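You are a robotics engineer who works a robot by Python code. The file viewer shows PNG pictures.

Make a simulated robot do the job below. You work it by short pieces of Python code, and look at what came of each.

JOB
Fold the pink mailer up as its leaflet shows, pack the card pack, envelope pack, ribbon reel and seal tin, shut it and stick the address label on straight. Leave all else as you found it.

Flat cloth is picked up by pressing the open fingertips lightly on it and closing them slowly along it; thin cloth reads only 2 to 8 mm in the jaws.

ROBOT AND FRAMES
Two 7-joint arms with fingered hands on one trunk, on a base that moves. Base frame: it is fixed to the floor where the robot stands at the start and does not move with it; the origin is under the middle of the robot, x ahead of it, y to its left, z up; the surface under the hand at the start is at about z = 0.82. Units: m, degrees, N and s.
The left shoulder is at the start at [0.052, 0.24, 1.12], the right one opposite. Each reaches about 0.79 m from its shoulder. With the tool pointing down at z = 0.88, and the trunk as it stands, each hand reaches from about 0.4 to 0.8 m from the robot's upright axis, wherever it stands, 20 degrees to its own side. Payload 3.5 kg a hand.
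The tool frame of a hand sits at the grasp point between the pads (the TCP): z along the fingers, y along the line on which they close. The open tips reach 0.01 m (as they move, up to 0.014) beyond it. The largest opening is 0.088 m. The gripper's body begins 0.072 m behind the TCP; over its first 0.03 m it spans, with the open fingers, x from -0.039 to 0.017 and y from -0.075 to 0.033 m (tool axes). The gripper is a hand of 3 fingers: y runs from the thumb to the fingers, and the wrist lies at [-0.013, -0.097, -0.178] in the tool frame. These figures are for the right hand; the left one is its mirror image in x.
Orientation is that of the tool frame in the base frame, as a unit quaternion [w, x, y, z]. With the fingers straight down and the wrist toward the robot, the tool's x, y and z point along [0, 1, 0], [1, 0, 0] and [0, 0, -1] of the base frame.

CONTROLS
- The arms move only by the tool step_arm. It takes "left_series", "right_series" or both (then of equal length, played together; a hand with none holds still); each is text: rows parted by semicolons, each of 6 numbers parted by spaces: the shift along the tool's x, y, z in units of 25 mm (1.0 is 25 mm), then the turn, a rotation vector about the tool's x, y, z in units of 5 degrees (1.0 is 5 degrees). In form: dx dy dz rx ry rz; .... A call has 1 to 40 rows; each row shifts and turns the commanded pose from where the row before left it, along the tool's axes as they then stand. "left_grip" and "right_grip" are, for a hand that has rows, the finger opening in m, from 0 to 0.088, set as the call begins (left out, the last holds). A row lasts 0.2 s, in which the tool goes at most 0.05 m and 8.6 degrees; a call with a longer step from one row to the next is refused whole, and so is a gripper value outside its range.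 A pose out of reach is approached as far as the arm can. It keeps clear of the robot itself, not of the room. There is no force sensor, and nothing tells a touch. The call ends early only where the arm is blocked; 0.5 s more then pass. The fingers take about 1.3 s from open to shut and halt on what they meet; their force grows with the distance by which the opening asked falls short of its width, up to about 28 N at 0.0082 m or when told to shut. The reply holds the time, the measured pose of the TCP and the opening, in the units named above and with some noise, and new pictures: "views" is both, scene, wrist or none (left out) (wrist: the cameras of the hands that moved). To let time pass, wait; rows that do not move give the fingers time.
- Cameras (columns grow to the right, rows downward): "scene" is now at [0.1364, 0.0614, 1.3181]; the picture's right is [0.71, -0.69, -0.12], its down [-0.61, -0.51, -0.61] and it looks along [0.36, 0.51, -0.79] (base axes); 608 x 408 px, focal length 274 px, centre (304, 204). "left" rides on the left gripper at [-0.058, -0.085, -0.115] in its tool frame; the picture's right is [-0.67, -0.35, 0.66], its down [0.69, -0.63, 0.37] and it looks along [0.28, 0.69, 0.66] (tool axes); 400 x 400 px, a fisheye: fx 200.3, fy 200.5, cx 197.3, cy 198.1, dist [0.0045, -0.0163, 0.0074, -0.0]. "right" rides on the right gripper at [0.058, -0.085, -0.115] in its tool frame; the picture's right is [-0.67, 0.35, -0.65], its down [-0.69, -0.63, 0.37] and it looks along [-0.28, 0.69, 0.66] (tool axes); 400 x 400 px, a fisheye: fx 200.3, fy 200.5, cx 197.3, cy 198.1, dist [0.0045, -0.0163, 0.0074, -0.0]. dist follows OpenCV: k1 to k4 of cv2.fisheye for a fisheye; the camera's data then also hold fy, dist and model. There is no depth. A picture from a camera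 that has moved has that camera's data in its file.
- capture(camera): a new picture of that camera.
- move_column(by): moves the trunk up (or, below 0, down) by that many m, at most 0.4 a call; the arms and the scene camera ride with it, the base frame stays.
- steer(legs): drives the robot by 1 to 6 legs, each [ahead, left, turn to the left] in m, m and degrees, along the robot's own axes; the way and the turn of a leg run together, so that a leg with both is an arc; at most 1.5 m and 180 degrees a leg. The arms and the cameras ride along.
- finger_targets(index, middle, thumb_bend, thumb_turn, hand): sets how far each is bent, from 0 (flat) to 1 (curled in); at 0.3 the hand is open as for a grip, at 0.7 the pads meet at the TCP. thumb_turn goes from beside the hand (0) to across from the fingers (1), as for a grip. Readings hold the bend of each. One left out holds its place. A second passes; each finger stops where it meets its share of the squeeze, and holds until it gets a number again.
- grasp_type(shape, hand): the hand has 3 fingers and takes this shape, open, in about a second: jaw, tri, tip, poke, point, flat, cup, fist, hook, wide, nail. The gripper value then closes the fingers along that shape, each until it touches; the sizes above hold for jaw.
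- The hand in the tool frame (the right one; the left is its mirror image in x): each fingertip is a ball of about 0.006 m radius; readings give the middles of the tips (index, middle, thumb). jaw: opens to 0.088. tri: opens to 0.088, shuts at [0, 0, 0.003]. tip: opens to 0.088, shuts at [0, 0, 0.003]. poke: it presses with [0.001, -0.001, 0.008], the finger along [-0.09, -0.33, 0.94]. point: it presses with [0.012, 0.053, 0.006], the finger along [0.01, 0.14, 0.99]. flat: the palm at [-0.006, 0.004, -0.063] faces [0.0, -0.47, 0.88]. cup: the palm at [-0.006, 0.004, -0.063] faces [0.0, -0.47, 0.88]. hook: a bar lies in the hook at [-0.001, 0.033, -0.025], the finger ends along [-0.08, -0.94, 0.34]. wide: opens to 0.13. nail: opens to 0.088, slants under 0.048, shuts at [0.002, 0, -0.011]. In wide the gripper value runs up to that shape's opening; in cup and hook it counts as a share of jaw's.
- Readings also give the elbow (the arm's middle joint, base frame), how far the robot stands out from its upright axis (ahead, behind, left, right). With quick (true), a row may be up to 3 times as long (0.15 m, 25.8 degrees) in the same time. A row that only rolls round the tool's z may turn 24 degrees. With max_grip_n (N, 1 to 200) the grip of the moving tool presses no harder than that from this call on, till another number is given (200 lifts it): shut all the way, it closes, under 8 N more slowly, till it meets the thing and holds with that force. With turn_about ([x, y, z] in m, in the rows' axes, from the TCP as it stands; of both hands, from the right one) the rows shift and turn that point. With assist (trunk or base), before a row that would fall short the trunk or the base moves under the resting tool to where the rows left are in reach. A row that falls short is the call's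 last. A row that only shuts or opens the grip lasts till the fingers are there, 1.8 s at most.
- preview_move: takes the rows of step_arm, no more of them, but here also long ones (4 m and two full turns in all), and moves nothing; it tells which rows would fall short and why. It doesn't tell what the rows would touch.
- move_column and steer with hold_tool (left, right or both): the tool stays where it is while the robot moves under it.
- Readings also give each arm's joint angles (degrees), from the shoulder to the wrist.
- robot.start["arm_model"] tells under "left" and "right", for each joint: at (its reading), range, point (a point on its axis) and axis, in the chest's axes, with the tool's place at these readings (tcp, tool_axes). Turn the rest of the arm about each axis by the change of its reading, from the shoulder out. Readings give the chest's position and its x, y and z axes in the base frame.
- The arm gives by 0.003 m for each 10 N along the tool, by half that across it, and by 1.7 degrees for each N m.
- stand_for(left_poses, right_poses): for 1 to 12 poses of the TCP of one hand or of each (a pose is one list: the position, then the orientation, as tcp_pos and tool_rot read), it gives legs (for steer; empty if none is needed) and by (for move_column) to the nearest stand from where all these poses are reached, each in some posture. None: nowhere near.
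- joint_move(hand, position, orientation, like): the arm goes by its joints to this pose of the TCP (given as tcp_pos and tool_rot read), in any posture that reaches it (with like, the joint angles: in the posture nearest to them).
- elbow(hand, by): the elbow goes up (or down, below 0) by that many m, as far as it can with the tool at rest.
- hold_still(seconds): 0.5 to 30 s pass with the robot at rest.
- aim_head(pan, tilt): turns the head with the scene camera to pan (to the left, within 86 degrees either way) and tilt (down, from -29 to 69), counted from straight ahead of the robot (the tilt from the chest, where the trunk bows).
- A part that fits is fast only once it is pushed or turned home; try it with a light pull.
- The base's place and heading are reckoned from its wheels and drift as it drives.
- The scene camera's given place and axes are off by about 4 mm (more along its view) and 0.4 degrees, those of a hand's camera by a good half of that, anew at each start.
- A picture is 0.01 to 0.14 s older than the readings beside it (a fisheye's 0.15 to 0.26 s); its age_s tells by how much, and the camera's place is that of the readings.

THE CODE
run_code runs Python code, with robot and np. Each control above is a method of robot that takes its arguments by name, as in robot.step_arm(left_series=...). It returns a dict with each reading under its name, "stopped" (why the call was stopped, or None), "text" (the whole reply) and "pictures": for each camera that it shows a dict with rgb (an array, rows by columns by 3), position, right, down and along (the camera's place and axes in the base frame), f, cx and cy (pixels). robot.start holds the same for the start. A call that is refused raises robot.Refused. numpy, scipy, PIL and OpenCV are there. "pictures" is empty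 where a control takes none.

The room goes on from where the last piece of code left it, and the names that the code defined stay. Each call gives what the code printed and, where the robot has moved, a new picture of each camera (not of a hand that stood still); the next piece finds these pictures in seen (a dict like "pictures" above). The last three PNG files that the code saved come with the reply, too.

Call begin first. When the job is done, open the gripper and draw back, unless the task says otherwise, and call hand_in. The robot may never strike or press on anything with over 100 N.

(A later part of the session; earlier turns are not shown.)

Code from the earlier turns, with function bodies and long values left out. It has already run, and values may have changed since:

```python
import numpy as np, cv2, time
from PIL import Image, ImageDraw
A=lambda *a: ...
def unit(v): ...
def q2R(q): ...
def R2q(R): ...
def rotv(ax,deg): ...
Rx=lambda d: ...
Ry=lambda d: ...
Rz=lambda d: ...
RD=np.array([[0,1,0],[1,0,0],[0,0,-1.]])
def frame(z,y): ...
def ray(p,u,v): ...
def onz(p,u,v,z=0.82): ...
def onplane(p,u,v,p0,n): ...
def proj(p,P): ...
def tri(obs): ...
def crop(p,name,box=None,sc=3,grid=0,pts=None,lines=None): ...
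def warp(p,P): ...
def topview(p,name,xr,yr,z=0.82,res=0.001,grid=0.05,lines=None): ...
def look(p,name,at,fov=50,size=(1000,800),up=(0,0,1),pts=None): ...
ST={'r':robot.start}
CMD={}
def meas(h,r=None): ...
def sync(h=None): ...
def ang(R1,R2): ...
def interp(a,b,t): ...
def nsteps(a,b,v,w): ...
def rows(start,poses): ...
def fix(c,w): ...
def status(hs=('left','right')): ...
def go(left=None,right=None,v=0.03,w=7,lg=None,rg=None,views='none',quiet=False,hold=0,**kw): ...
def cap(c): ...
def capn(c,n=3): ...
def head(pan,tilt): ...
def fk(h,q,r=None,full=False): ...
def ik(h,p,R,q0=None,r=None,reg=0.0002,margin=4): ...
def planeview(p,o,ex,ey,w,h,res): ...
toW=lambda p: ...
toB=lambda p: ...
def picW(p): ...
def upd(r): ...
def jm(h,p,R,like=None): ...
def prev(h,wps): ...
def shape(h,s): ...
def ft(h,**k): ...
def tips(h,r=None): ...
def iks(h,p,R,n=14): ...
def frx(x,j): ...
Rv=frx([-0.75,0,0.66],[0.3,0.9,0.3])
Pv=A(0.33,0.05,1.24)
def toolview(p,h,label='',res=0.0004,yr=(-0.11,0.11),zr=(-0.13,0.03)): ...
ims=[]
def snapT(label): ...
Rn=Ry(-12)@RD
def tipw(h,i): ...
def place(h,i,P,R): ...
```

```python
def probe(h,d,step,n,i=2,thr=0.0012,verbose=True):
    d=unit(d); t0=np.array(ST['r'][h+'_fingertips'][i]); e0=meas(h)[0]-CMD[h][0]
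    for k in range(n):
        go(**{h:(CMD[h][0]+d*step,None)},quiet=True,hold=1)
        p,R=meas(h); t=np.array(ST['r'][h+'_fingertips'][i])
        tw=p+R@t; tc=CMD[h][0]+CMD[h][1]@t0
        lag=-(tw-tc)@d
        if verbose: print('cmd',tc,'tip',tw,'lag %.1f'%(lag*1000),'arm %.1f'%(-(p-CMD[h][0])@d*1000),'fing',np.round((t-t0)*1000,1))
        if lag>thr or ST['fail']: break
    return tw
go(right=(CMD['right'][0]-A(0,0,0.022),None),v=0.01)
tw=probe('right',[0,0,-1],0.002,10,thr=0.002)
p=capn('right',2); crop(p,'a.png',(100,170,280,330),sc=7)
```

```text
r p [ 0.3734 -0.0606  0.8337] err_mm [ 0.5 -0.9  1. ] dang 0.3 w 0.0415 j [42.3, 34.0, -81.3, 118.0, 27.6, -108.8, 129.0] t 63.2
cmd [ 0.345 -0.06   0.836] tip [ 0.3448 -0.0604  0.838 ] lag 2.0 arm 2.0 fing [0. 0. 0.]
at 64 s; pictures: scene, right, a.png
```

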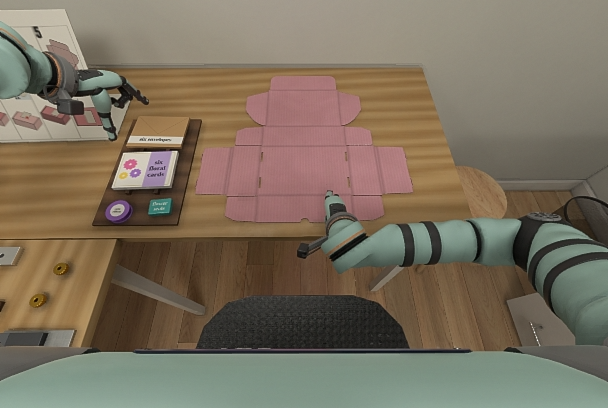

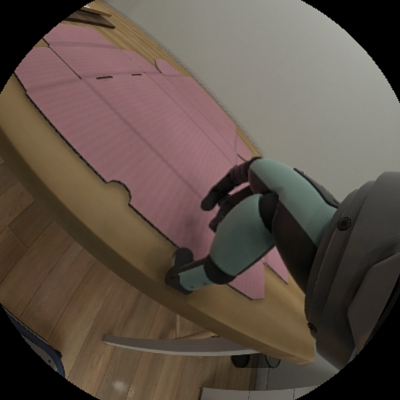

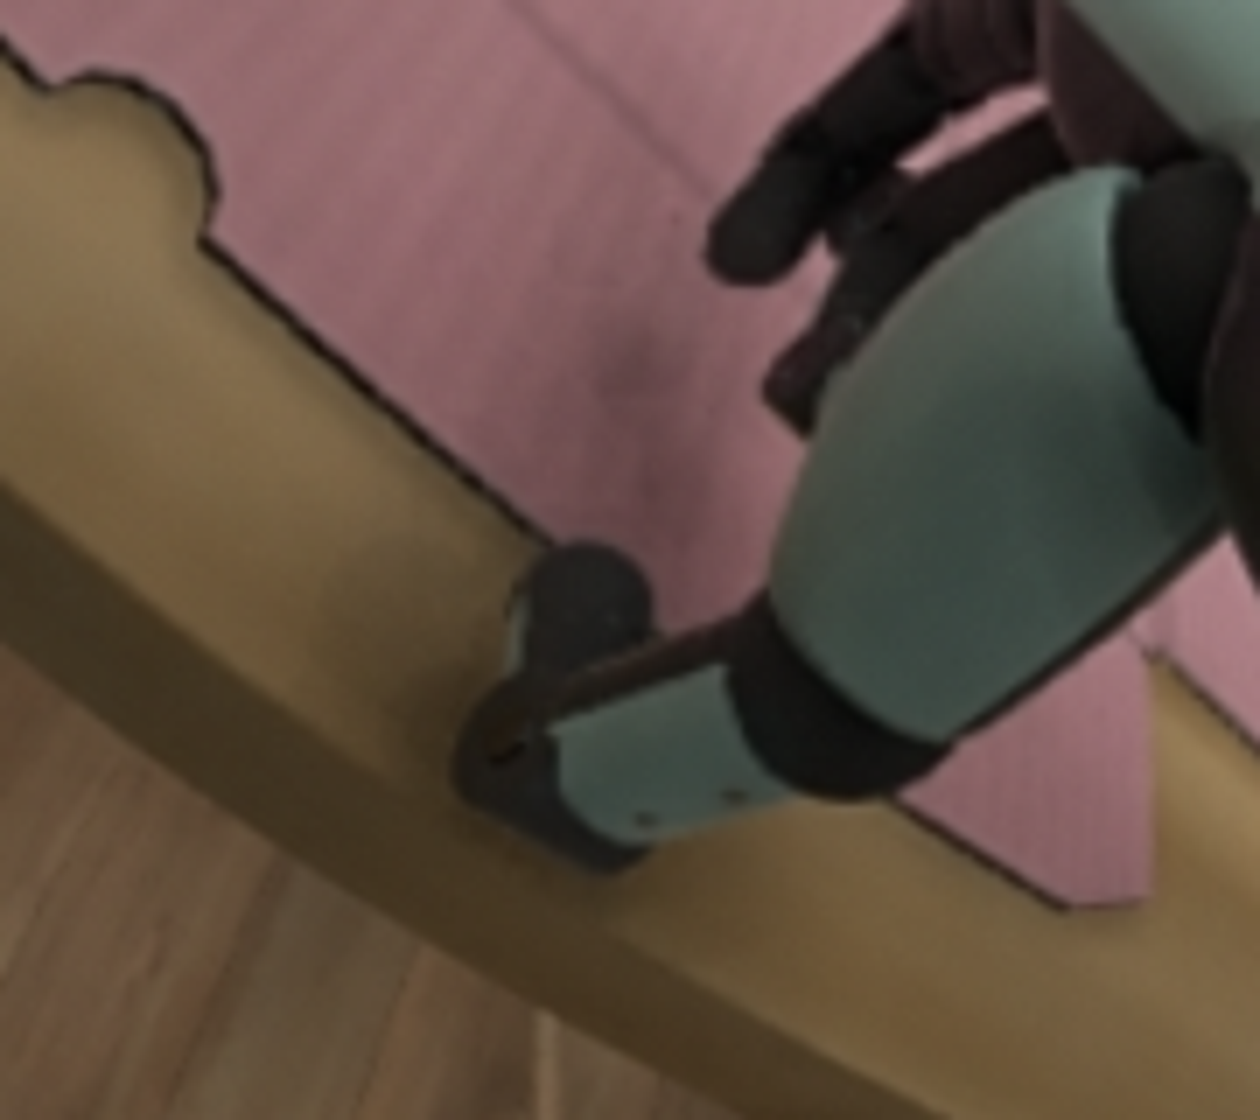

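```python
tw=probe('right',[0,0,-1],0.002,8,thr=0.0042)
p=capn('right',2); crop(p,'a.png',(100,170,280,330),sc=6)
```

```text
cmd [ 0.345 -0.06   0.834] tip [ 0.3447 -0.0616  0.8345] lag 0.5 arm 0.4 fing [0. 0. 0.]
cmd [ 0.345 -0.06   0.832] tip [ 0.344 -0.059  0.832] lag 0.0 arm -0.1 fing [0. 0. 0.]
cmd [ 0.345 -0.06   0.83 ] tip [ 0.3447 -0.0595  0.8308] lag 0.8 arm 0.7 fing [0. 0. 0.]
cmd [ 0.345 -0.06   0.828] tip [ 0.3446 -0.0594  0.8282] lag 0.2 arm 0.1 fing [0. 0. 0.]
cmd [ 0.345 -0.06   0.826] tip [ 0.3447 -0.0596  0.8261] lag 0.1 arm 0.0 fing [0. 0. 0.]
cmd [ 0.345 -0.06   0.824] tip [ 0.3446 -0.0598  0.8272] lag 3.2 arm 2.1 fing [ 0.3  0.1 -0.9]
cmd [ 0.345 -0.06   0.822] tip [ 0.3442 -0.0596  0.8263] lag 4.3 arm 3.2 fing [ 0.3  0.1 -0.9]
at 68 s; pictures: scene, right, a.png
```

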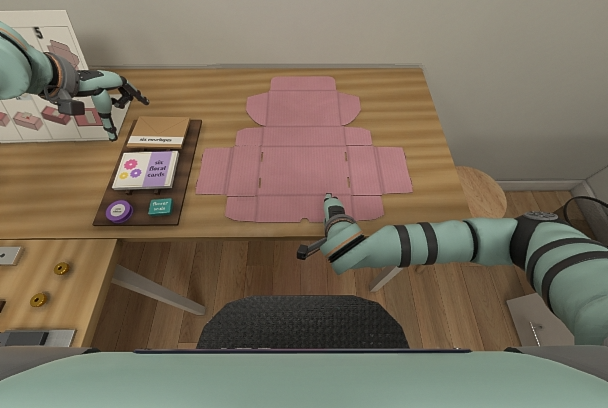

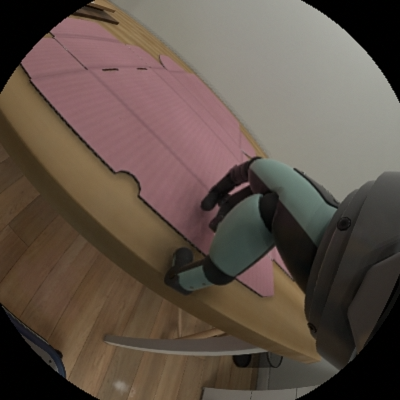

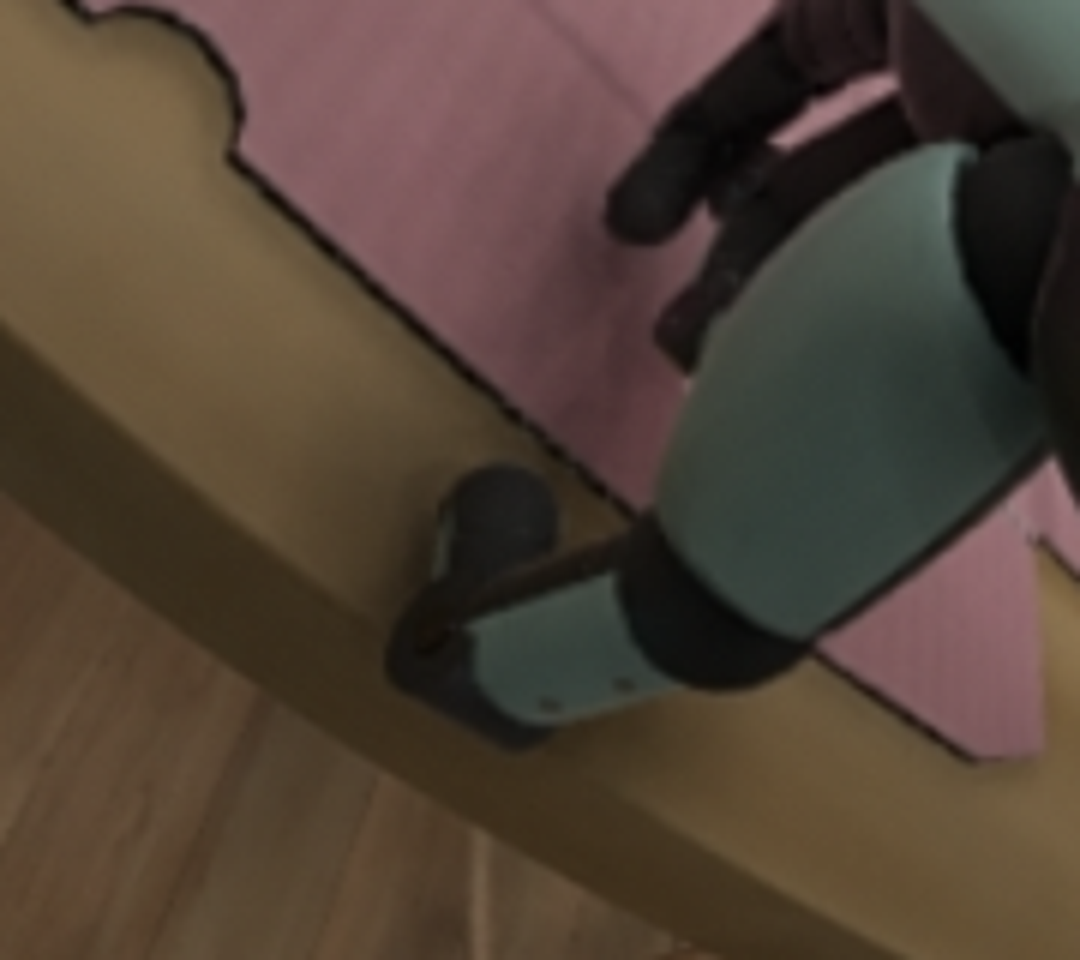

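```python
go(right=(CMD['right'][0]+A(0,0,0.003),None),v=0.01)
shape('left','jaw'); upd(robot.hold_still(seconds=1.0))
RL=Rz(-70)@RD
go(left=[(A(0.50,0.15,0.97),Rz(-50)@RD),(A(0.525,0.05,0.90),RL),(A(0.525,0.05,0.840),RL)],lg=0.07)
print(tips('left'),ST['r']['left_fingertips'])
tw=probe('left',[0,0,-1],0.002,8,i=1,thr=0.003)
print(tips('left'))
```

```text
r p [ 0.3726 -0.0601  0.8203] err_mm [-0.3 -0.4  0.6] dang 0.5 w 0.0408 j [42.6, 33.6, -83.0, 115.8, 26.2, -106.6, 129.6] t 68.0
l p [0.5249 0.0485 0.8402] err_mm [-0.1 -1.5  0.2] dang 0.2 w 0.0694 j [50.5, 26.9, -49.6, 70.3, 89.6, -63.4, -17.7] t 73.2
[[0.5347 0.0077 0.8376]
 [0.5467 0.013  0.8371]
 [0.5114 0.0866 0.8367]] [[-0.0046, 0.0417, 0.0027], [0.0084, 0.0408, 0.0032], [0.0003, -0.0404, 0.0034]]
cmd [0.5468 0.0145 0.8348] tip [0.5465 0.0144 0.8343] lag -0.5 arm -0.5 fing [0. 0. 0.]
cmd [0.5468 0.0145 0.8328] tip [0.5478 0.0139 0.8331] lag 0.3 arm 0.3 fing [0. 0. 0.]
cmd [0.5468 0.0145 0.8308] tip [0.5478 0.0134 0.8309] lag 0.1 arm 0.1 fing [0. 0. 0.]
cmd [0.5468 0.0145 0.8288] tip [0.5458 0.0138 0.8297] lag 0.9 arm 0.9 fing [0. 0. 0.]
cmd [0.5468 0.0145 0.8268] tip [0.5455 0.0126 0.8305] lag 3.7 arm 3.4 fing [0. 0. 0.]
[[0.5336 0.0073 0.831 ]
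 [0.5455 0.0126 0.8305]
 [0.5102 0.0861 0.8297]]
at 76 s; pictures: scene, left
```

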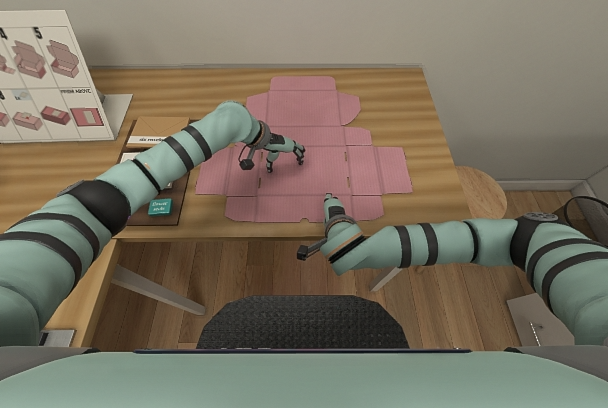

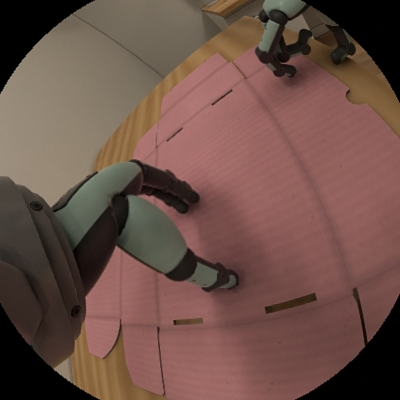

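```python
go(right=(CMD['right'][0]+A(0.008,0,-0.0005),None),v=0.004)
tw=probe('right',[1,0,0],0.003,6,thr=0.0035)
p=capn('right',2); I1=crop(p,None,(100,170,280,330),sc=5)
p=capn('left',2); I2=crop(p,None,(240,0,400,160),sc=5)
Image.fromarray(np.hstack([np.array(I1),np.array(I2)])).save('a.png')
```

```text
r p [ 0.3796 -0.0599  0.8202] err_mm [-1.4 -0.2  1. ] dang 0.4 w 0.0417 j [43.3, 33.6, -82.6, 114.7, 26.4, -105.0, 128.8] t 77.2
cmd [ 0.3544 -0.0547  0.8244] tip [ 0.3554 -0.0553  0.8264] lag -1.0 arm -0.1 fing [-0.5  0.9  0. ]
cmd [ 0.3574 -0.0547  0.8244] tip [ 0.3566 -0.057   0.8265] lag 0.8 arm 1.9 fing [-1.5  1.2 -0.8]
cmd [ 0.3604 -0.0547  0.8244] tip [ 0.3581 -0.0569  0.8268] lag 2.3 arm 2.0 fing [-2.3 -0.3 -0.3]
cmd [ 0.3634 -0.0547  0.8244] tip [ 0.3612 -0.0572  0.827 ] lag 2.2 arm 1.3 fing [-2.3 -1.   0.2]
cmd [ 0.3664 -0.0547  0.8244] tip [ 0.366  -0.0578  0.8265] lag 0.4 arm 2.0 fing [-2.9  1.7 -0.5]
cmd [ 0.3694 -0.0547  0.8244] tip [ 0.3686 -0.0591  0.8274] lag 0.8 arm 1.7 fing [-4.4  1.2 -1.2]
at 82 s; pictures: scene, right, a.png
```

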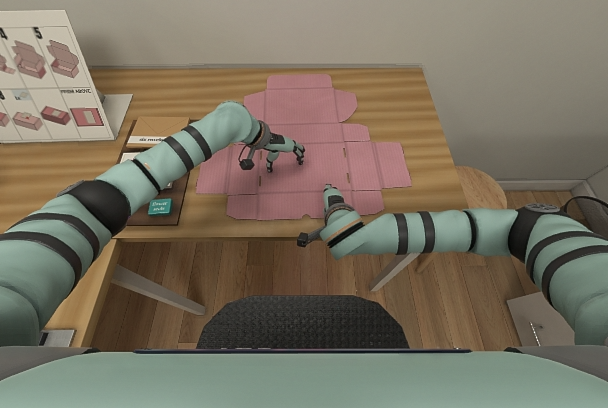

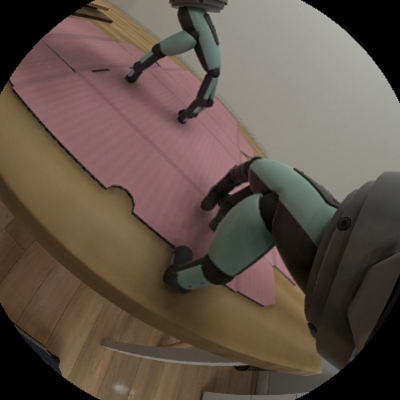

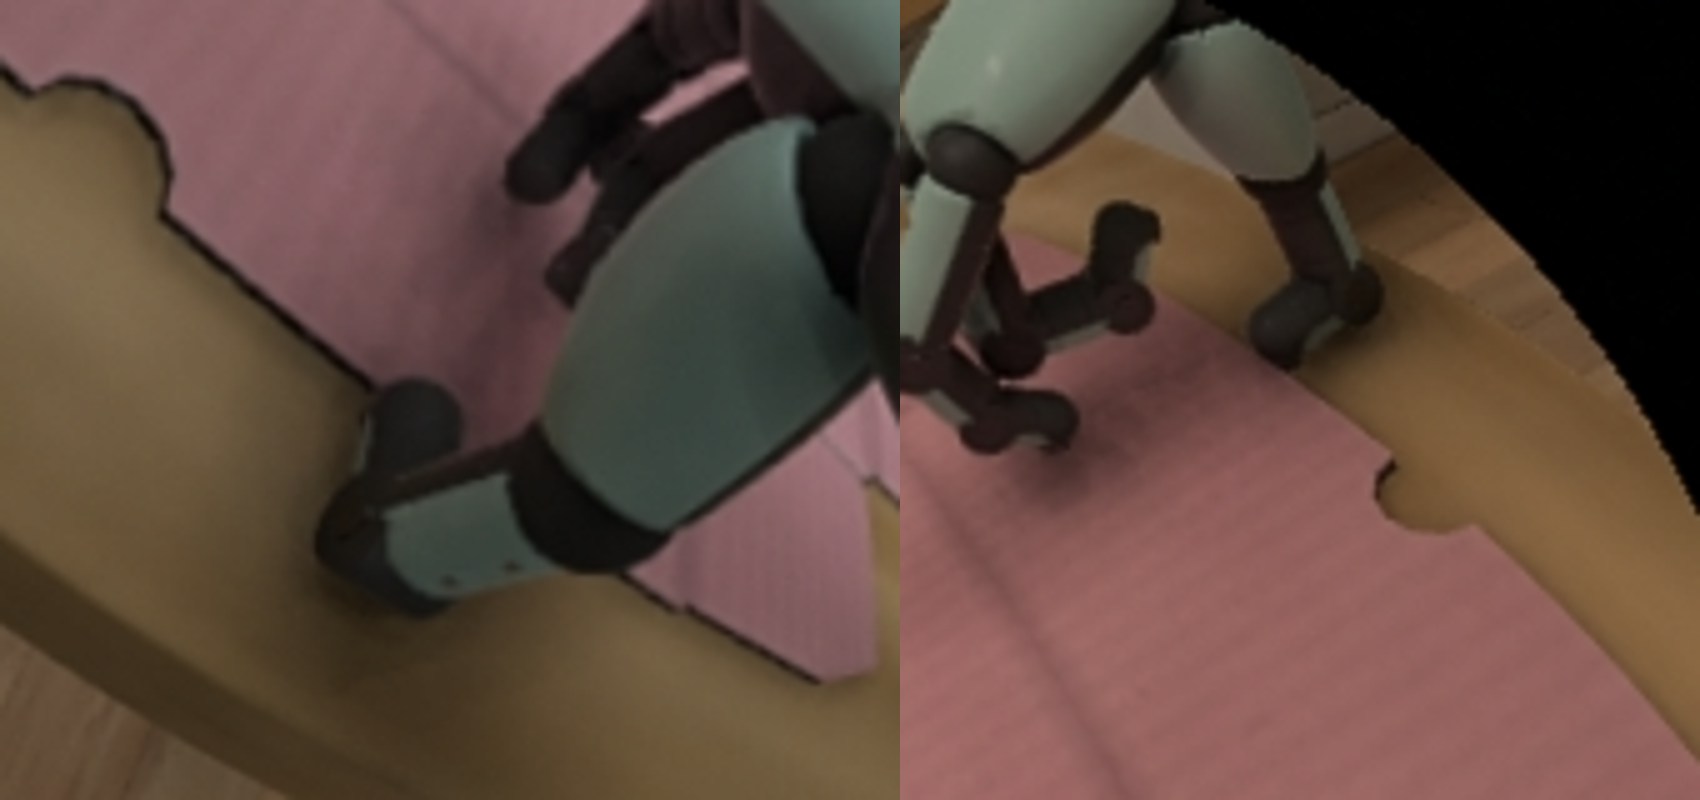

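```python
def about(pose,P,dR):
    P=np.array(P,float); return (P+dR@(pose[0]-P),dR@pose[1])
c=CMD['left']; P=c[0]+c[1]@A(0,-0.04,0.003)
n=about(c,P,rotv(c[1][:,0],-1.5)); print(n[0]+n[1]@A(0,0.04,0.003)-(c[0]+c[1]@A(0,0.04,0.003)))
if (n[0]+n[1]@A(0,0.04,0.003))[2]>(c[0]+c[1]@A(0,0.04,0.003))[2]: n=about(c,P,rotv(c[1][:,0],1.5))
go(left=n); print(tips('left'))
def duo(b1,b2,sc=5,name='a.png'):
    p=capn('right',2); I1=crop(p,None,b1,sc=sc); q=capn('left',2); I2=crop(q,None,b2,sc=sc)
    Image.fromarray(np.hstack([np.array(I1),np.array(I2)])).save(name); return p,q
go(right=(CMD['right'][0]+A(0.001,0,0.008),None),v=0.002); print(tips('right'))
_=duo((100,170,280,330),(240,0,400,160))
```

```text
[-0.      0.      0.0021]
l p [0.5252 0.0483 0.8334] err_mm [ 0.1 -1.6  4.4] dang 0.9 w 0.0705 j [50.7, 26.0, -50.1, 68.7, 88.7, -63.1, -18.0] t 82.6
[[0.5351 0.0076 0.8301]
 [0.5475 0.0125 0.8301]
 [0.5114 0.0881 0.8308]]
r p [ 0.4002 -0.0594  0.8272] err_mm [0.3 0.3 0. ] dang 0.1 w 0.0416 j [45.8, 33.9, -81.8, 113.0, 28.0, -102.9, 127.6] t 84.7
[[ 0.424  -0.0599  0.8434]
 [ 0.3897 -0.0674  0.8649]
 [ 0.3712 -0.058   0.8335]]
at 85 s; pictures: scene, right, a.png
```

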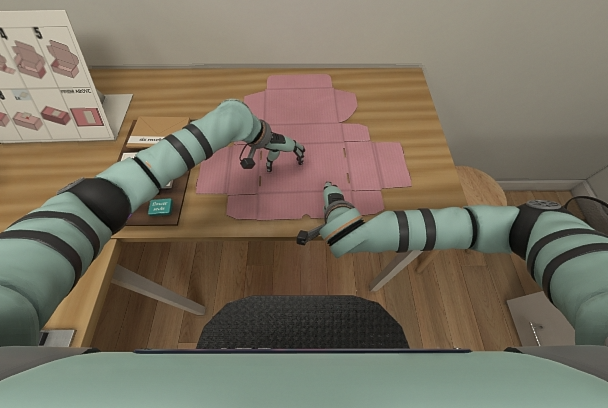

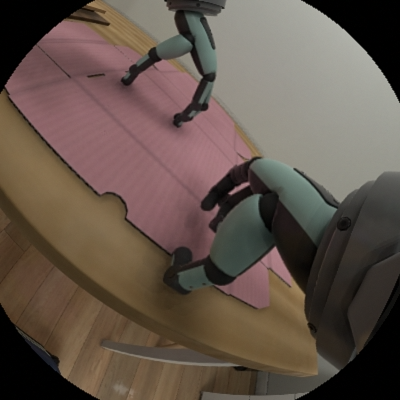

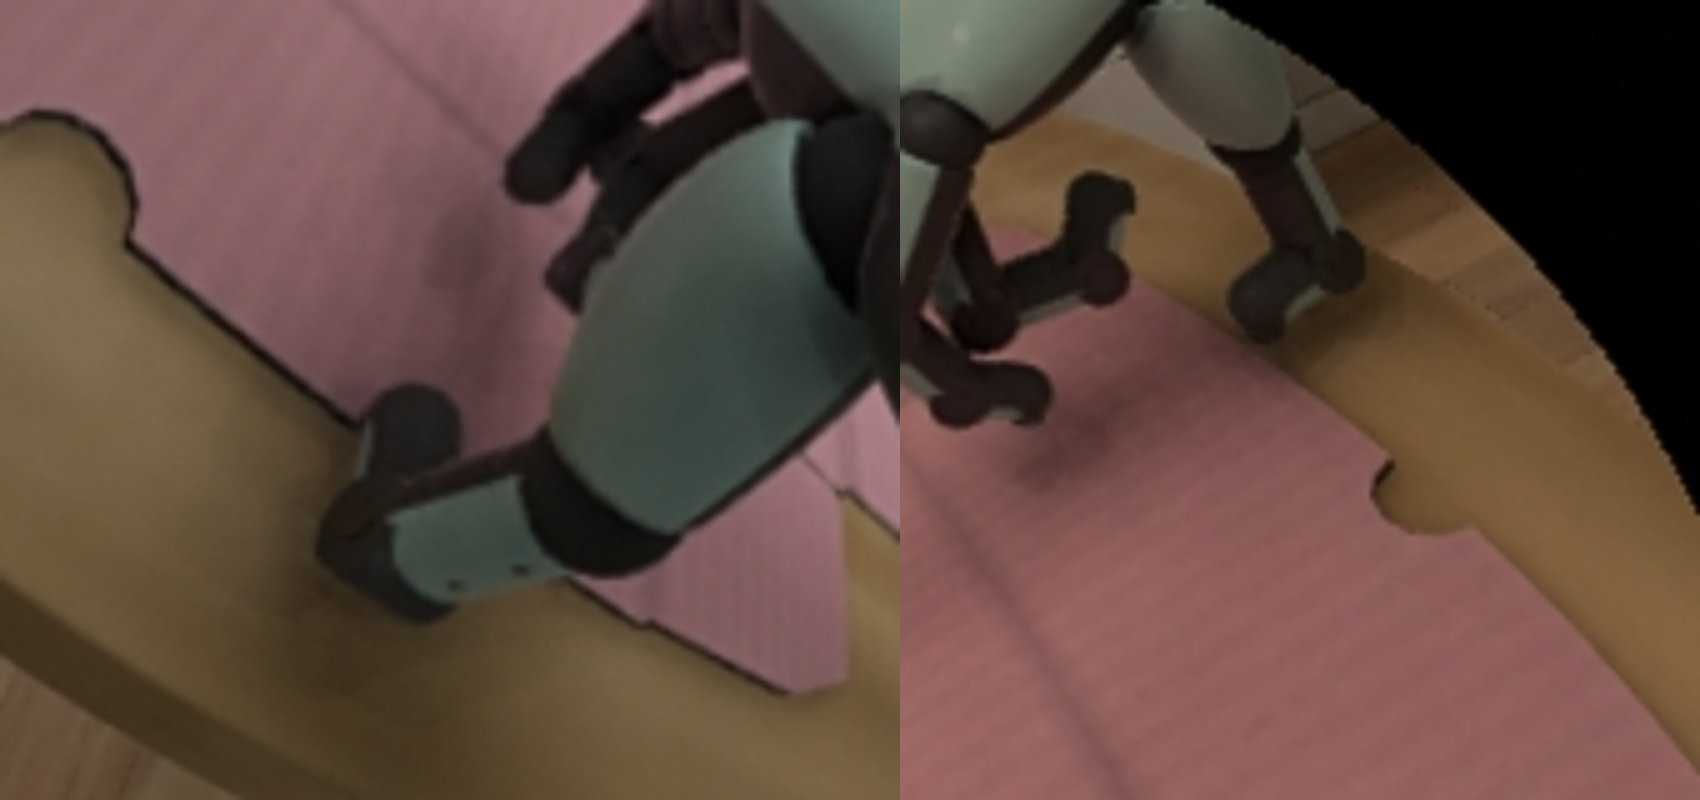

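```python
go(right=(CMD['right'][0]+A(-0.015,0,0.015),None),v=0.01)
shape('right','jaw'); upd(robot.hold_still(seconds=1.0)); print(ST['r']['right_fingertips'])
TH=A(ST['r']['right_fingertips'][2])
def at(t,P,R): return (np.array(P,float)-R@np.array(t),R)
R0=Ry(-8)@RD
go(right=[at(TH,A(0.358,-0.03,0.845),R0)]); go(right=[at(TH,A(0.358,-0.03,0.829),R0)],v=0.008)
tw=probe('right',[0,0,-1],0.001,6,thr=0.0017)
```

```text
r p [ 0.3845 -0.0605  0.8414] err_mm [-0.4 -0.8 -0.8] dang 0.2 w 0.0416 j [44.1, 34.3, -80.1, 117.5, 29.6, -108.0, 128.0] t 85.8
[[0.0047, 0.0487, 0.0016], [-0.0091, 0.05, 0.0026], [0.0002, -0.0494, 0.0013]]
r p [ 0.407  -0.0313  0.853 ] err_mm [ 0.2 -1.1 -0.2] dang 0.3 w 0.0795 j [48.2, 29.2, -76.2, 112.1, 38.4, -108.4, 124.8] t 89.1
r p [ 0.4077 -0.0292  0.838 ] err_mm [0.9 1.  0.8] dang 0.3 w 0.0795 j [47.5, 28.7, -77.7, 109.6, 35.4, -105.2, 124.4] t 90.2
cmd [ 0.358 -0.03   0.828] tip [ 0.3592 -0.0298  0.8282] lag 0.2 arm 0.2 fing [0. 0. 0.]
cmd [ 0.358 -0.03   0.827] tip [ 0.3582 -0.0298  0.8271] lag 0.1 arm 0.2 fing [0. 0. 0.]
cmd [ 0.358 -0.03   0.826] tip [ 0.3586 -0.0282  0.826 ] lag 0.0 arm 0.1 fing [0. 0. 0.]
cmd [ 0.358 -0.03   0.825] tip [ 0.3584 -0.028   0.8268] lag 1.8 arm 1.0 fing [ 0.1 -0.2 -0.9]
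at 94 s; pictures: scene, right
```

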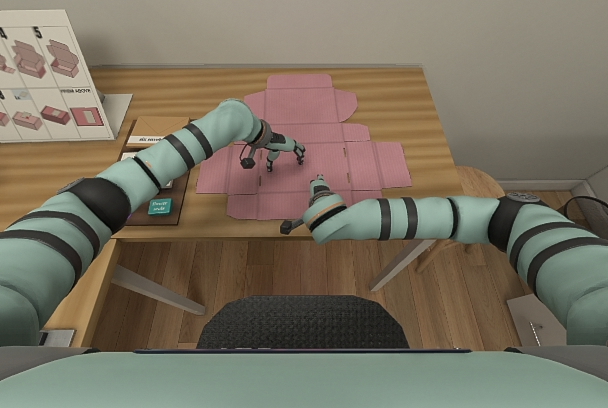

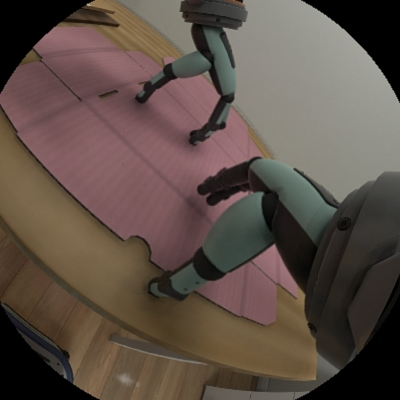

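```python
go(right=at(TH,A(0.360,-0.03,0.8262),R0),v=0.008)
tw=probe('right',[1,0,0],0.002,7,thr=0.0028)
_=duo((100,200,260,360),(240,0,400,160))
```

```text
r p [ 0.4087 -0.0297  0.8334] err_mm [-0.   0.5 -1. ] dang 0.2 w 0.0848 j [48.4, 28.8, -78.8, 108.9, 35.5, -104.3, 125.1] t 95.1
cmd [ 0.3605 -0.0305  0.8255] tip [ 0.3596 -0.0296  0.8246] lag 0.9 arm 1.0 fing [0. 0. 0.]
cmd [ 0.3625 -0.0305  0.8255] tip [ 0.3633 -0.03    0.8256] lag -0.9 arm -0.8 fing [0. 0. 0.]
cmd [ 0.3645 -0.0305  0.8255] tip [ 0.3645 -0.0284  0.8257] lag 0.0 arm 0.0 fing [0. 0. 0.]
cmd [ 0.3665 -0.0305  0.8255] tip [ 0.3667 -0.0295  0.8251] lag -0.2 arm -0.2 fing [0. 0. 0.]
cmd [ 0.3685 -0.0305  0.8255] tip [ 0.3684 -0.0291  0.8262] lag 0.0 arm 0.8 fing [ 0.9  0.8 -0.5]
cmd [ 0.3705 -0.0305  0.8255] tip [ 0.3712 -0.0291  0.8286] lag -0.7 arm -0.7 fing [ 0.3  0.2 -1.6]
cmd [ 0.3725 -0.0305  0.8255] tip [ 0.3768 -0.0284  0.8278] lag -4.3 arm 0.1 fing [ 1.1  4.6 -0.8]
at 102 s; pictures: scene, right, a.png
```

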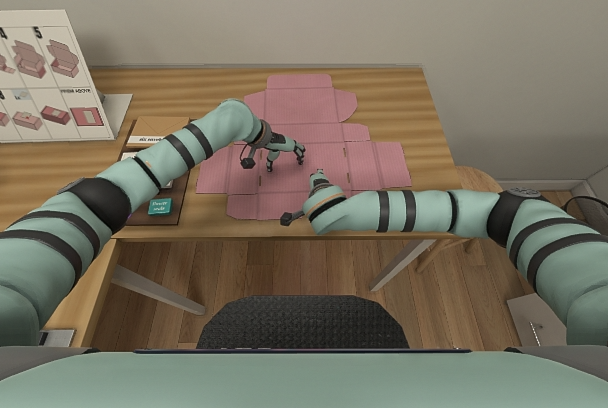

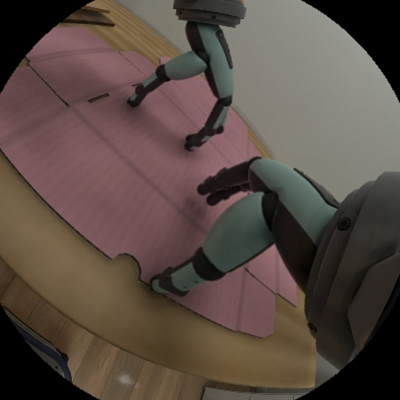

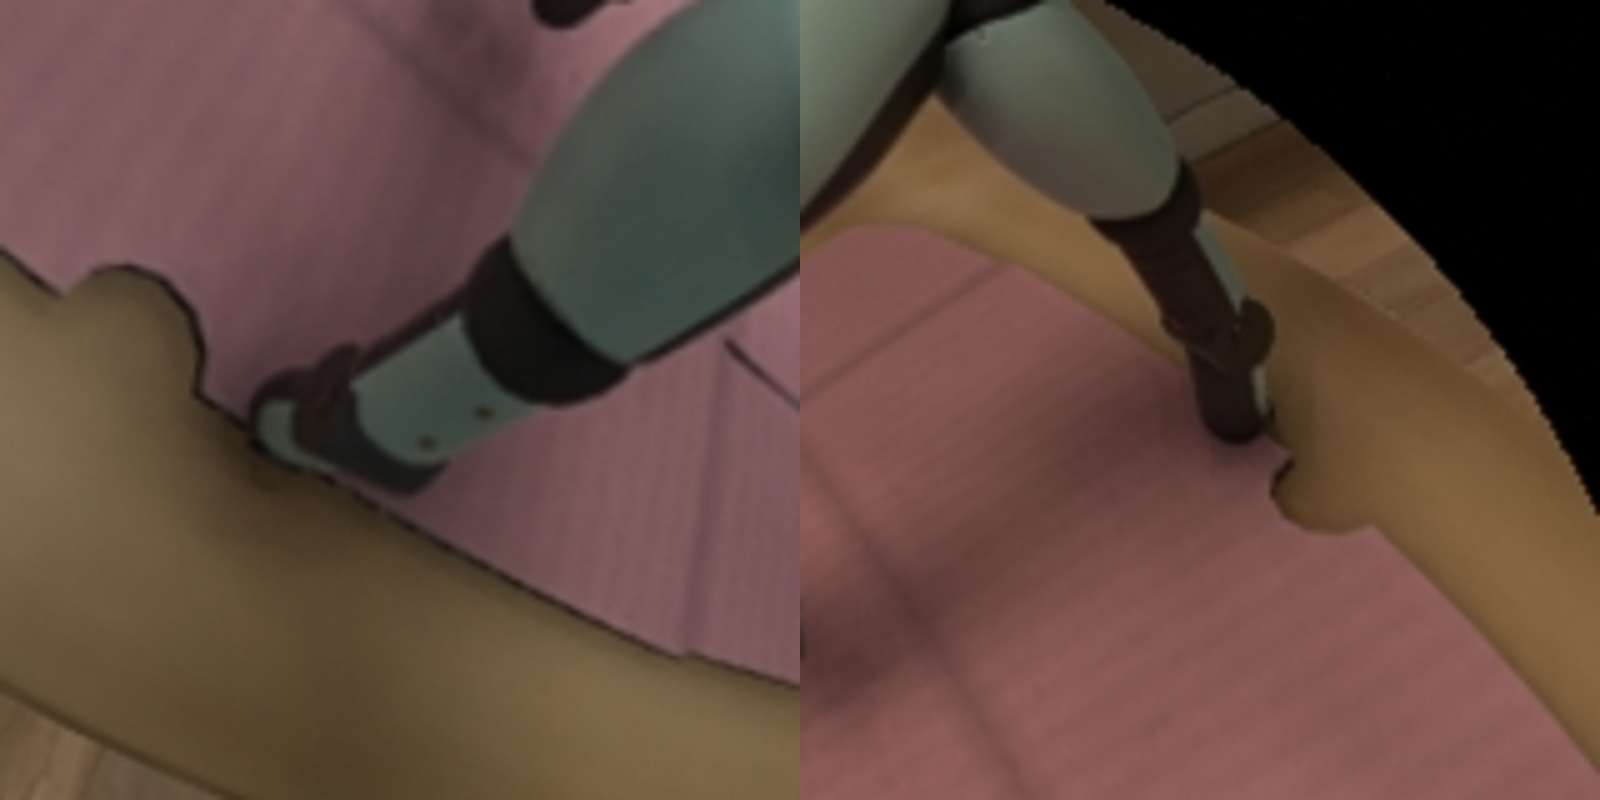

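```python
go(right=(CMD['right'][0]+A(-0.005,0,0.025),None),v=0.01)
shape('right','nail'); upd(robot.hold_still(seconds=1.0))
go(right=(None,None),rg=0.034); upd(robot.hold_still(seconds=0.5)); print(ST['r']['right_fingertips'])
TH=A(ST['r']['right_fingertips'][2])
R0=Ry(-19)@RD
go(right=[at(TH,A(0.356,-0.035,0.85),R0)]); go(right=[at(TH,A(0.356,-0.035,0.830),R0)],v=0.008)
tw=probe('right',[0,0,-1],0.001,7,thr=0.0015)
tw=probe('right',[1,0,0],0.002,8,thr=0.003)
_=duo((100,200,260,360),(240,0,400,160))
```

```text
r p [ 0.4184 -0.029   0.8594] err_mm [0.7 1.2 0. ] dang 0.2 w 0.0803 j [50.3, 29.7, -76.1, 111.1, 39.7, -107.0, 124.4] t 105.6
r p [ 0.4184 -0.0292  0.8592] err_mm [ 0.6  1.  -0.2] dang 0.2 w 0.0338 j [50.3, 29.7, -76.1, 111.1, 39.8, -107.0, 124.3] t 109.3
[[0.0009, 0.0232, -0.0111], [-0.0068, -0.0031, -0.0406], [0.0015, -0.0244, -0.0128]]
r p [ 0.3826 -0.0364  0.8447] err_mm [-0.6  0.1 -1.1] dang 0.3 w 0.0342 j [43.2, 29.1, -82.8, 115.2, 22.4, -112.9, 131.7] t 110.6
r p [ 0.3845 -0.0362  0.826 ] err_mm [1.3 0.3 0.2] dang 0.3 w 0.0342 j [43.4, 28.6, -85.5, 111.6, 20.0, -109.7, 133.2] t 111.6
cmd [ 0.356 -0.035  0.829] tip [ 0.3558 -0.0338  0.8282] lag -0.8 arm -0.9 fing [0. 0. 0.]
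cmd [ 0.356 -0.035  0.828] tip [ 0.3552 -0.0343  0.8285] lag 0.5 arm 0.4 fing [0. 0. 0.]
cmd [ 0.356 -0.035  0.827] tip [ 0.3569 -0.0346  0.827 ] lag -0.0 arm 1.1 fing [-0.6  1.1  1.7]
cmd [ 0.356 -0.035  0.826] tip [ 0.3578 -0.0347  0.827 ] lag 1.0 arm 1.6 fing [-0.6  1.5  1.4]
cmd [ 0.356 -0.035  0.825] tip [ 0.3561 -0.0333  0.8263] lag 1.3 arm 1.9 fing [0.2 0.5 1.1]
cmd [ 0.356 -0.035  0.824] tip [ 0.3565 -0.0332  0.8253] lag 1.3 arm 2.6 fing [0.3 0.9 2.1]
cmd [ 0.356 -0.035  0.823] tip [ 0.3564 -0.0332  0.8253] lag 2.3 arm 3.6 fing [0.3 0.9 2.1]
cmd [ 0.3595 -0.0347  0.8213] tip [ 0.3563 -0.0342  0.8273] lag 3.2 arm 1.4 fing [-1.  -1.6 -1.1]
at 116 s; pictures: scene, right, a.png
```

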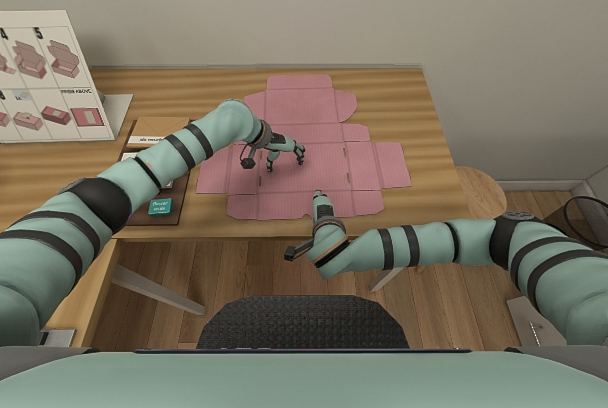

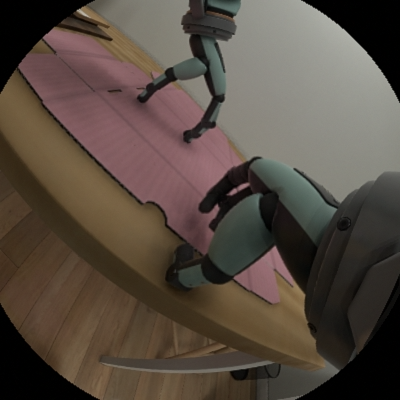

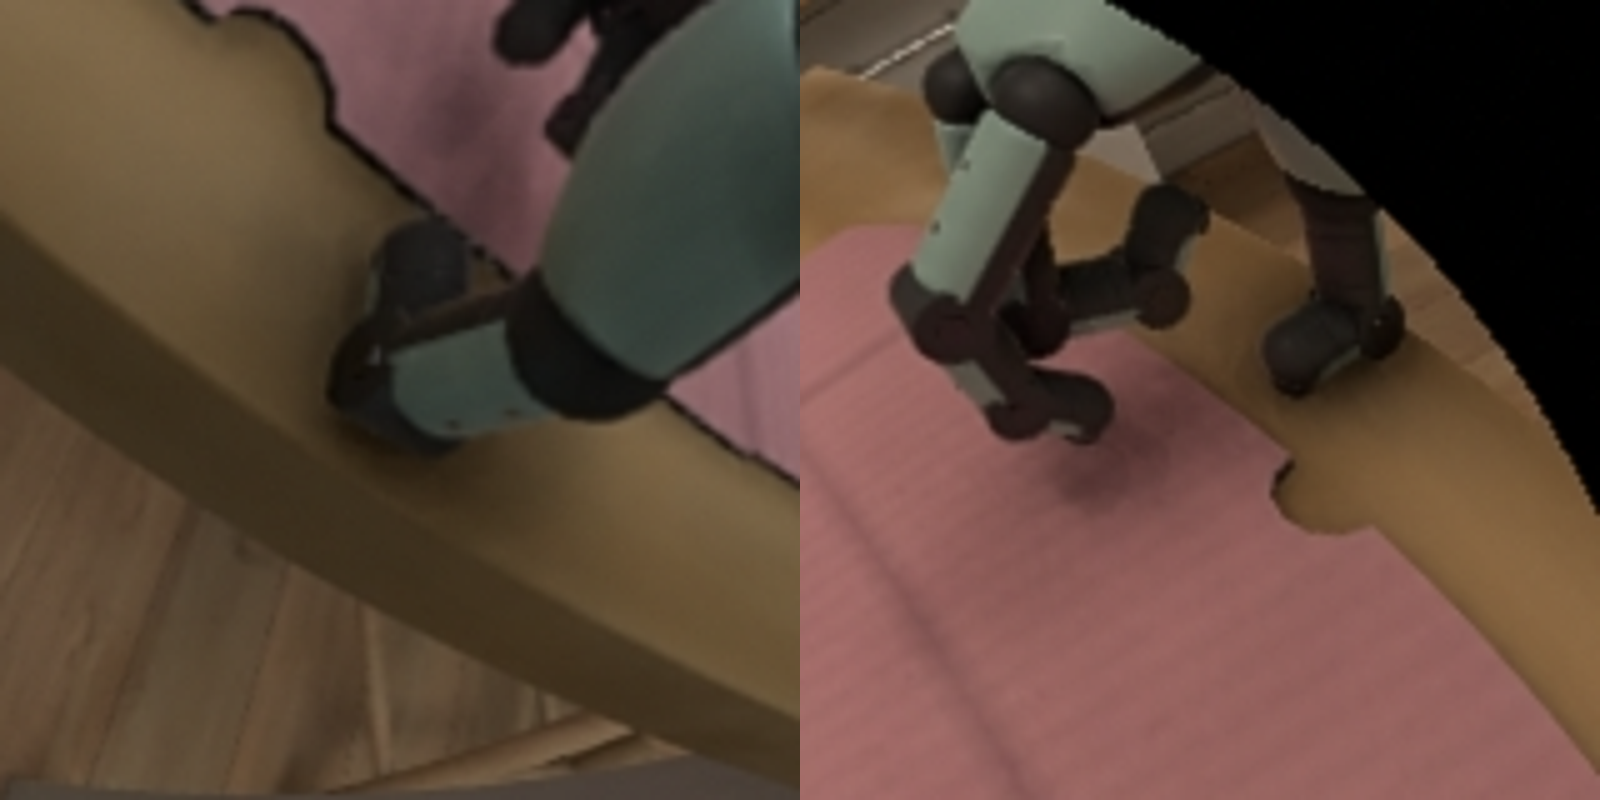

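```python
R0=Ry(-13)@RD
go(right=[at(TH,A(0.358,-0.035,0.828),R0)],v=0.004,w=3)
go(right=[at(TH,A(0.360,-0.035,0.8252),R0)],v=0.004,w=3); print(tips('right')[2])
tw=probe('right',[1,0,0],0.002,7,thr=0.003)
go(right=(CMD['right'][0]+A(0.002,0,0.007),None),v=0.0015); print(tips('right'))
_=duo((100,200,260,360),(240,0,400,160))
```

```text
r p [ 0.384  -0.0358  0.8199] err_mm [-0.7  0.7 -1.1] dang 0.3 w 0.0346 j [44.2, 29.0, -83.0, 111.3, 26.0, -107.0, 129.7] t 117.1
r p [ 0.3852 -0.0355  0.8197] err_mm [-1.5  1.   1.5] dang 0.4 w 0.0342 j [45.3, 29.1, -83.8, 111.0, 26.6, -106.8, 130.5] t 117.6
[ 0.3597 -0.0333  0.825 ]
cmd [ 0.3633 -0.0343  0.8236] tip [ 0.3631 -0.033   0.8278] lag 0.2 arm 0.9 fing [ 0.6  1.  -1.1]
cmd [ 0.3653 -0.0343  0.8236] tip [ 0.3656 -0.0334  0.8273] lag -0.4 arm 0.3 fing [ 0.6  1.  -1.1]
cmd [ 0.3673 -0.0343  0.8236] tip [ 0.3657 -0.0345  0.826 ] lag 1.6 arm 1.0 fing [-1.3 -0.5 -0.6]
cmd [ 0.3693 -0.0343  0.8236] tip [ 0.3679 -0.0347  0.8261] lag 1.4 arm 0.8 fing [-1.3 -0.5 -0.6]
cmd [ 0.3713 -0.0343  0.8236] tip [ 0.3676 -0.0357  0.8272] lag 3.7 arm 2.7 fing [-1.7 -1.  -0.3]
r p [ 0.3966 -0.0365  0.8258] err_mm [-2.1  0.   0.6] dang 0.3 w 0.0346 j [46.3, 29.3, -82.7, 110.2, 27.6, -105.3, 129.0] t 122.3
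[[ 0.4167 -0.0355  0.8418]
 [ 0.3844 -0.0431  0.8647]
 [ 0.3701 -0.0337  0.8315]]
at 122 s; pictures: scene, right, a.png
```

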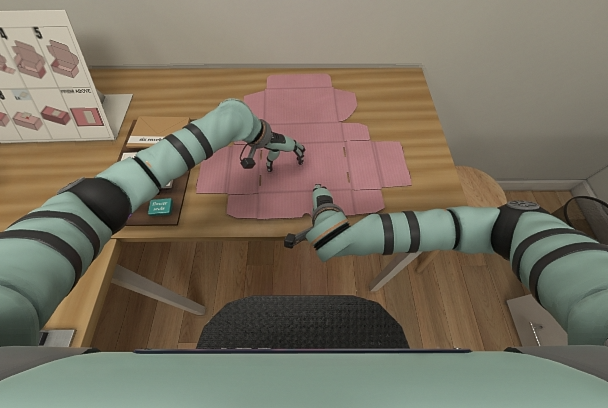

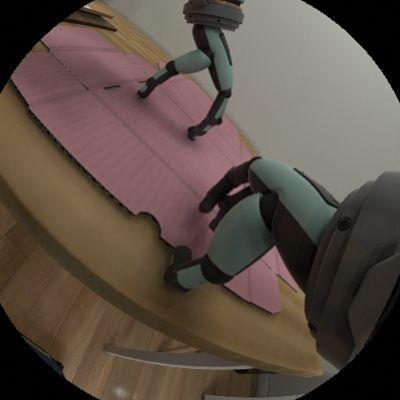

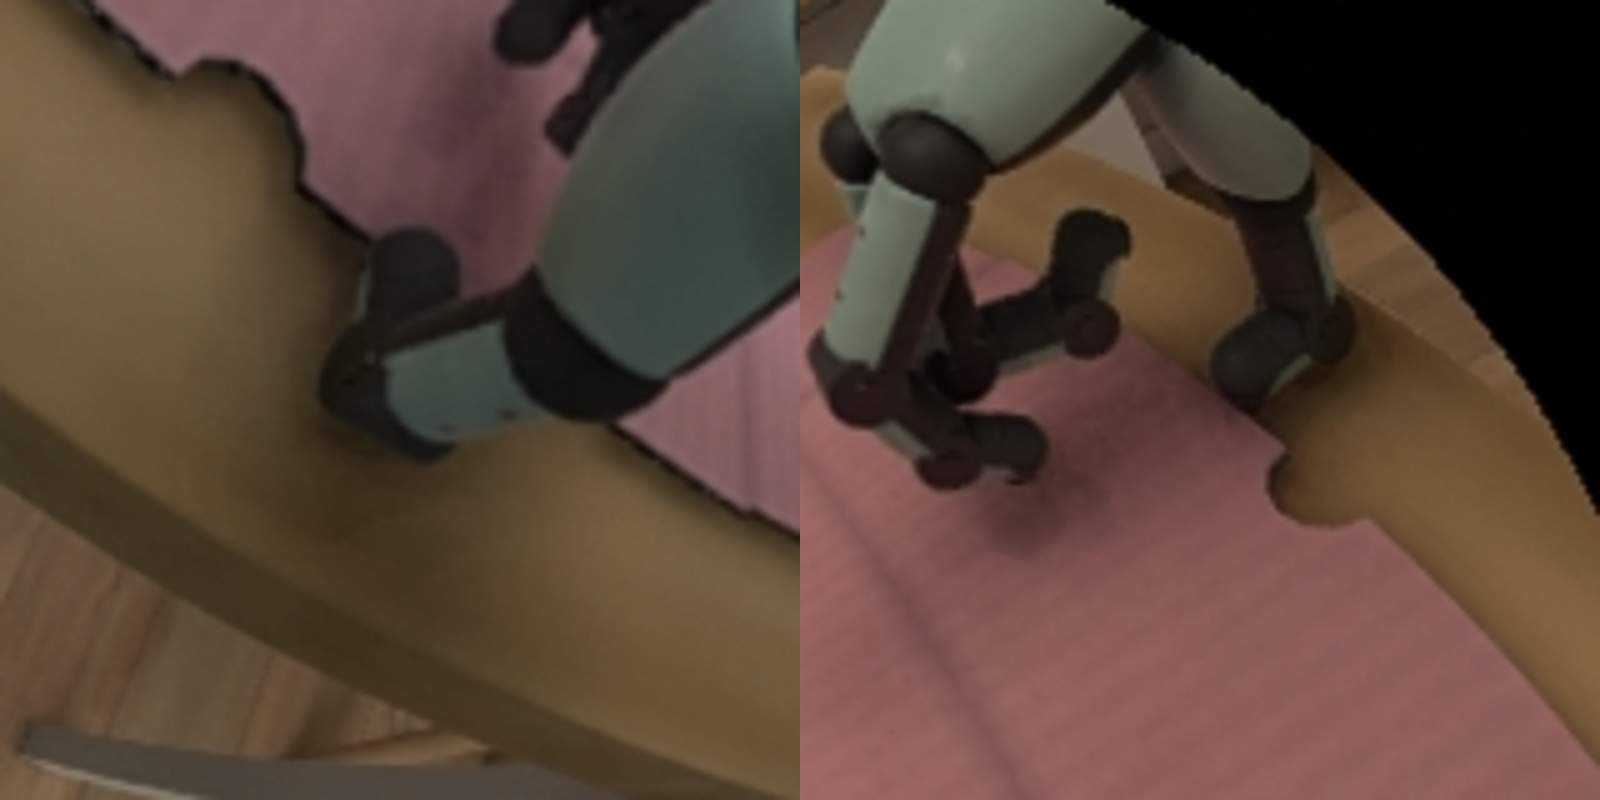

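```python
hx=0.448
def arcF(th,r=0.0765,y=-0.035): 
    t=np.radians(th); return A(hx-r*np.cos(t),y,0.8255+r*np.sin(t))
go(right=[at(TH,arcF(t),R0) for t in np.arange(8,26,3)],v=0.005); print(tips('right')[2])
_=duo((60,160,260,360),(200,0,400,200),sc=4)
```

```text
r p [ 0.4041 -0.0366  0.8496] err_mm [-0.2 -0.1  1.2] dang 0.3 w 0.0333 j [47.6, 30.4, -80.1, 113.4, 31.4, -108.4, 128.2] t 123.8
[ 0.3797 -0.0358  0.8548]
at 124 s; pictures: scene, right, a.png
```

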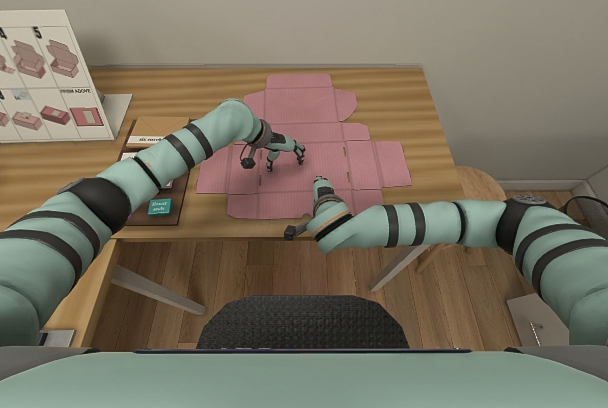

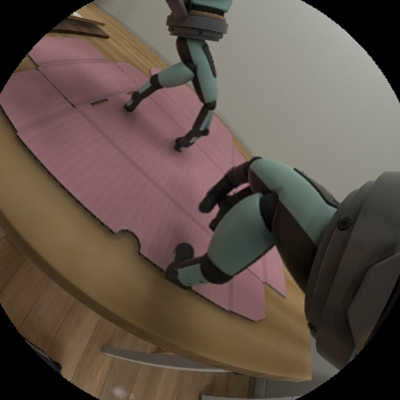

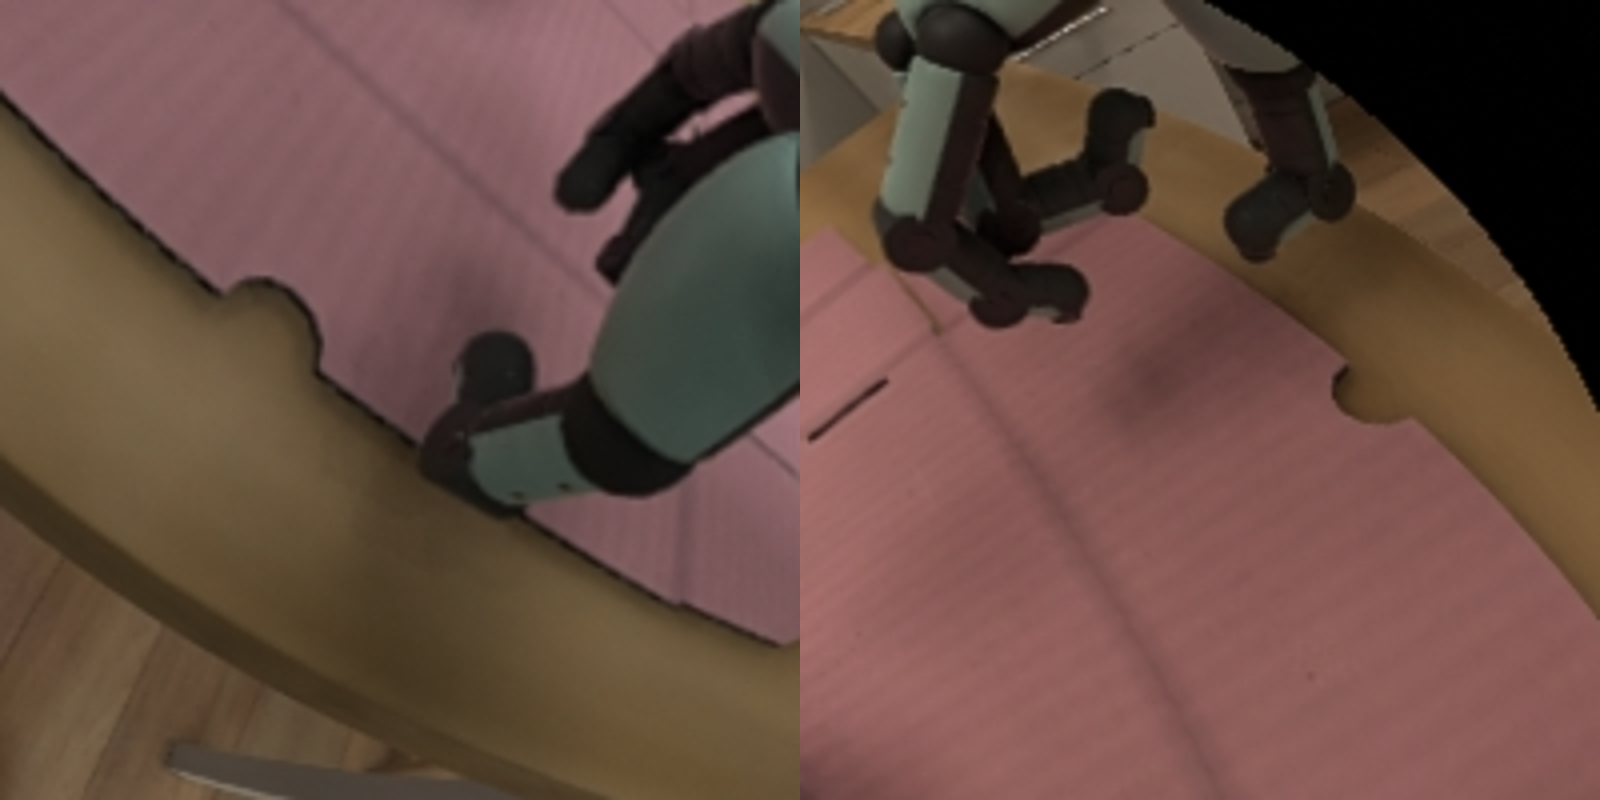

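```python
go(right=[(A(0.40,-0.10,0.90),RD),(A(0.44,-0.25,0.95),RD)])
S=capn('scene',3); topview(S,'a.png',(0.28,0.95),(-0.42,0.35),z=0.822,res=0.0006)
pl=capn('left',3); topview(pl,'b.png',(0.30,0.70),(-0.3,0.3),z=0.822,res=0.0005)
```

```text
r p [ 0.4401 -0.2511  0.9505] err_mm [ 0.1 -1.1  0.5] dang 0.2 w 0.0333 j [48.8, 75.0, -60.5, 126.7, 59.9, -77.2, 95.5] t 126.1
at 126 s; pictures: scene, right, a.png, b.png
```

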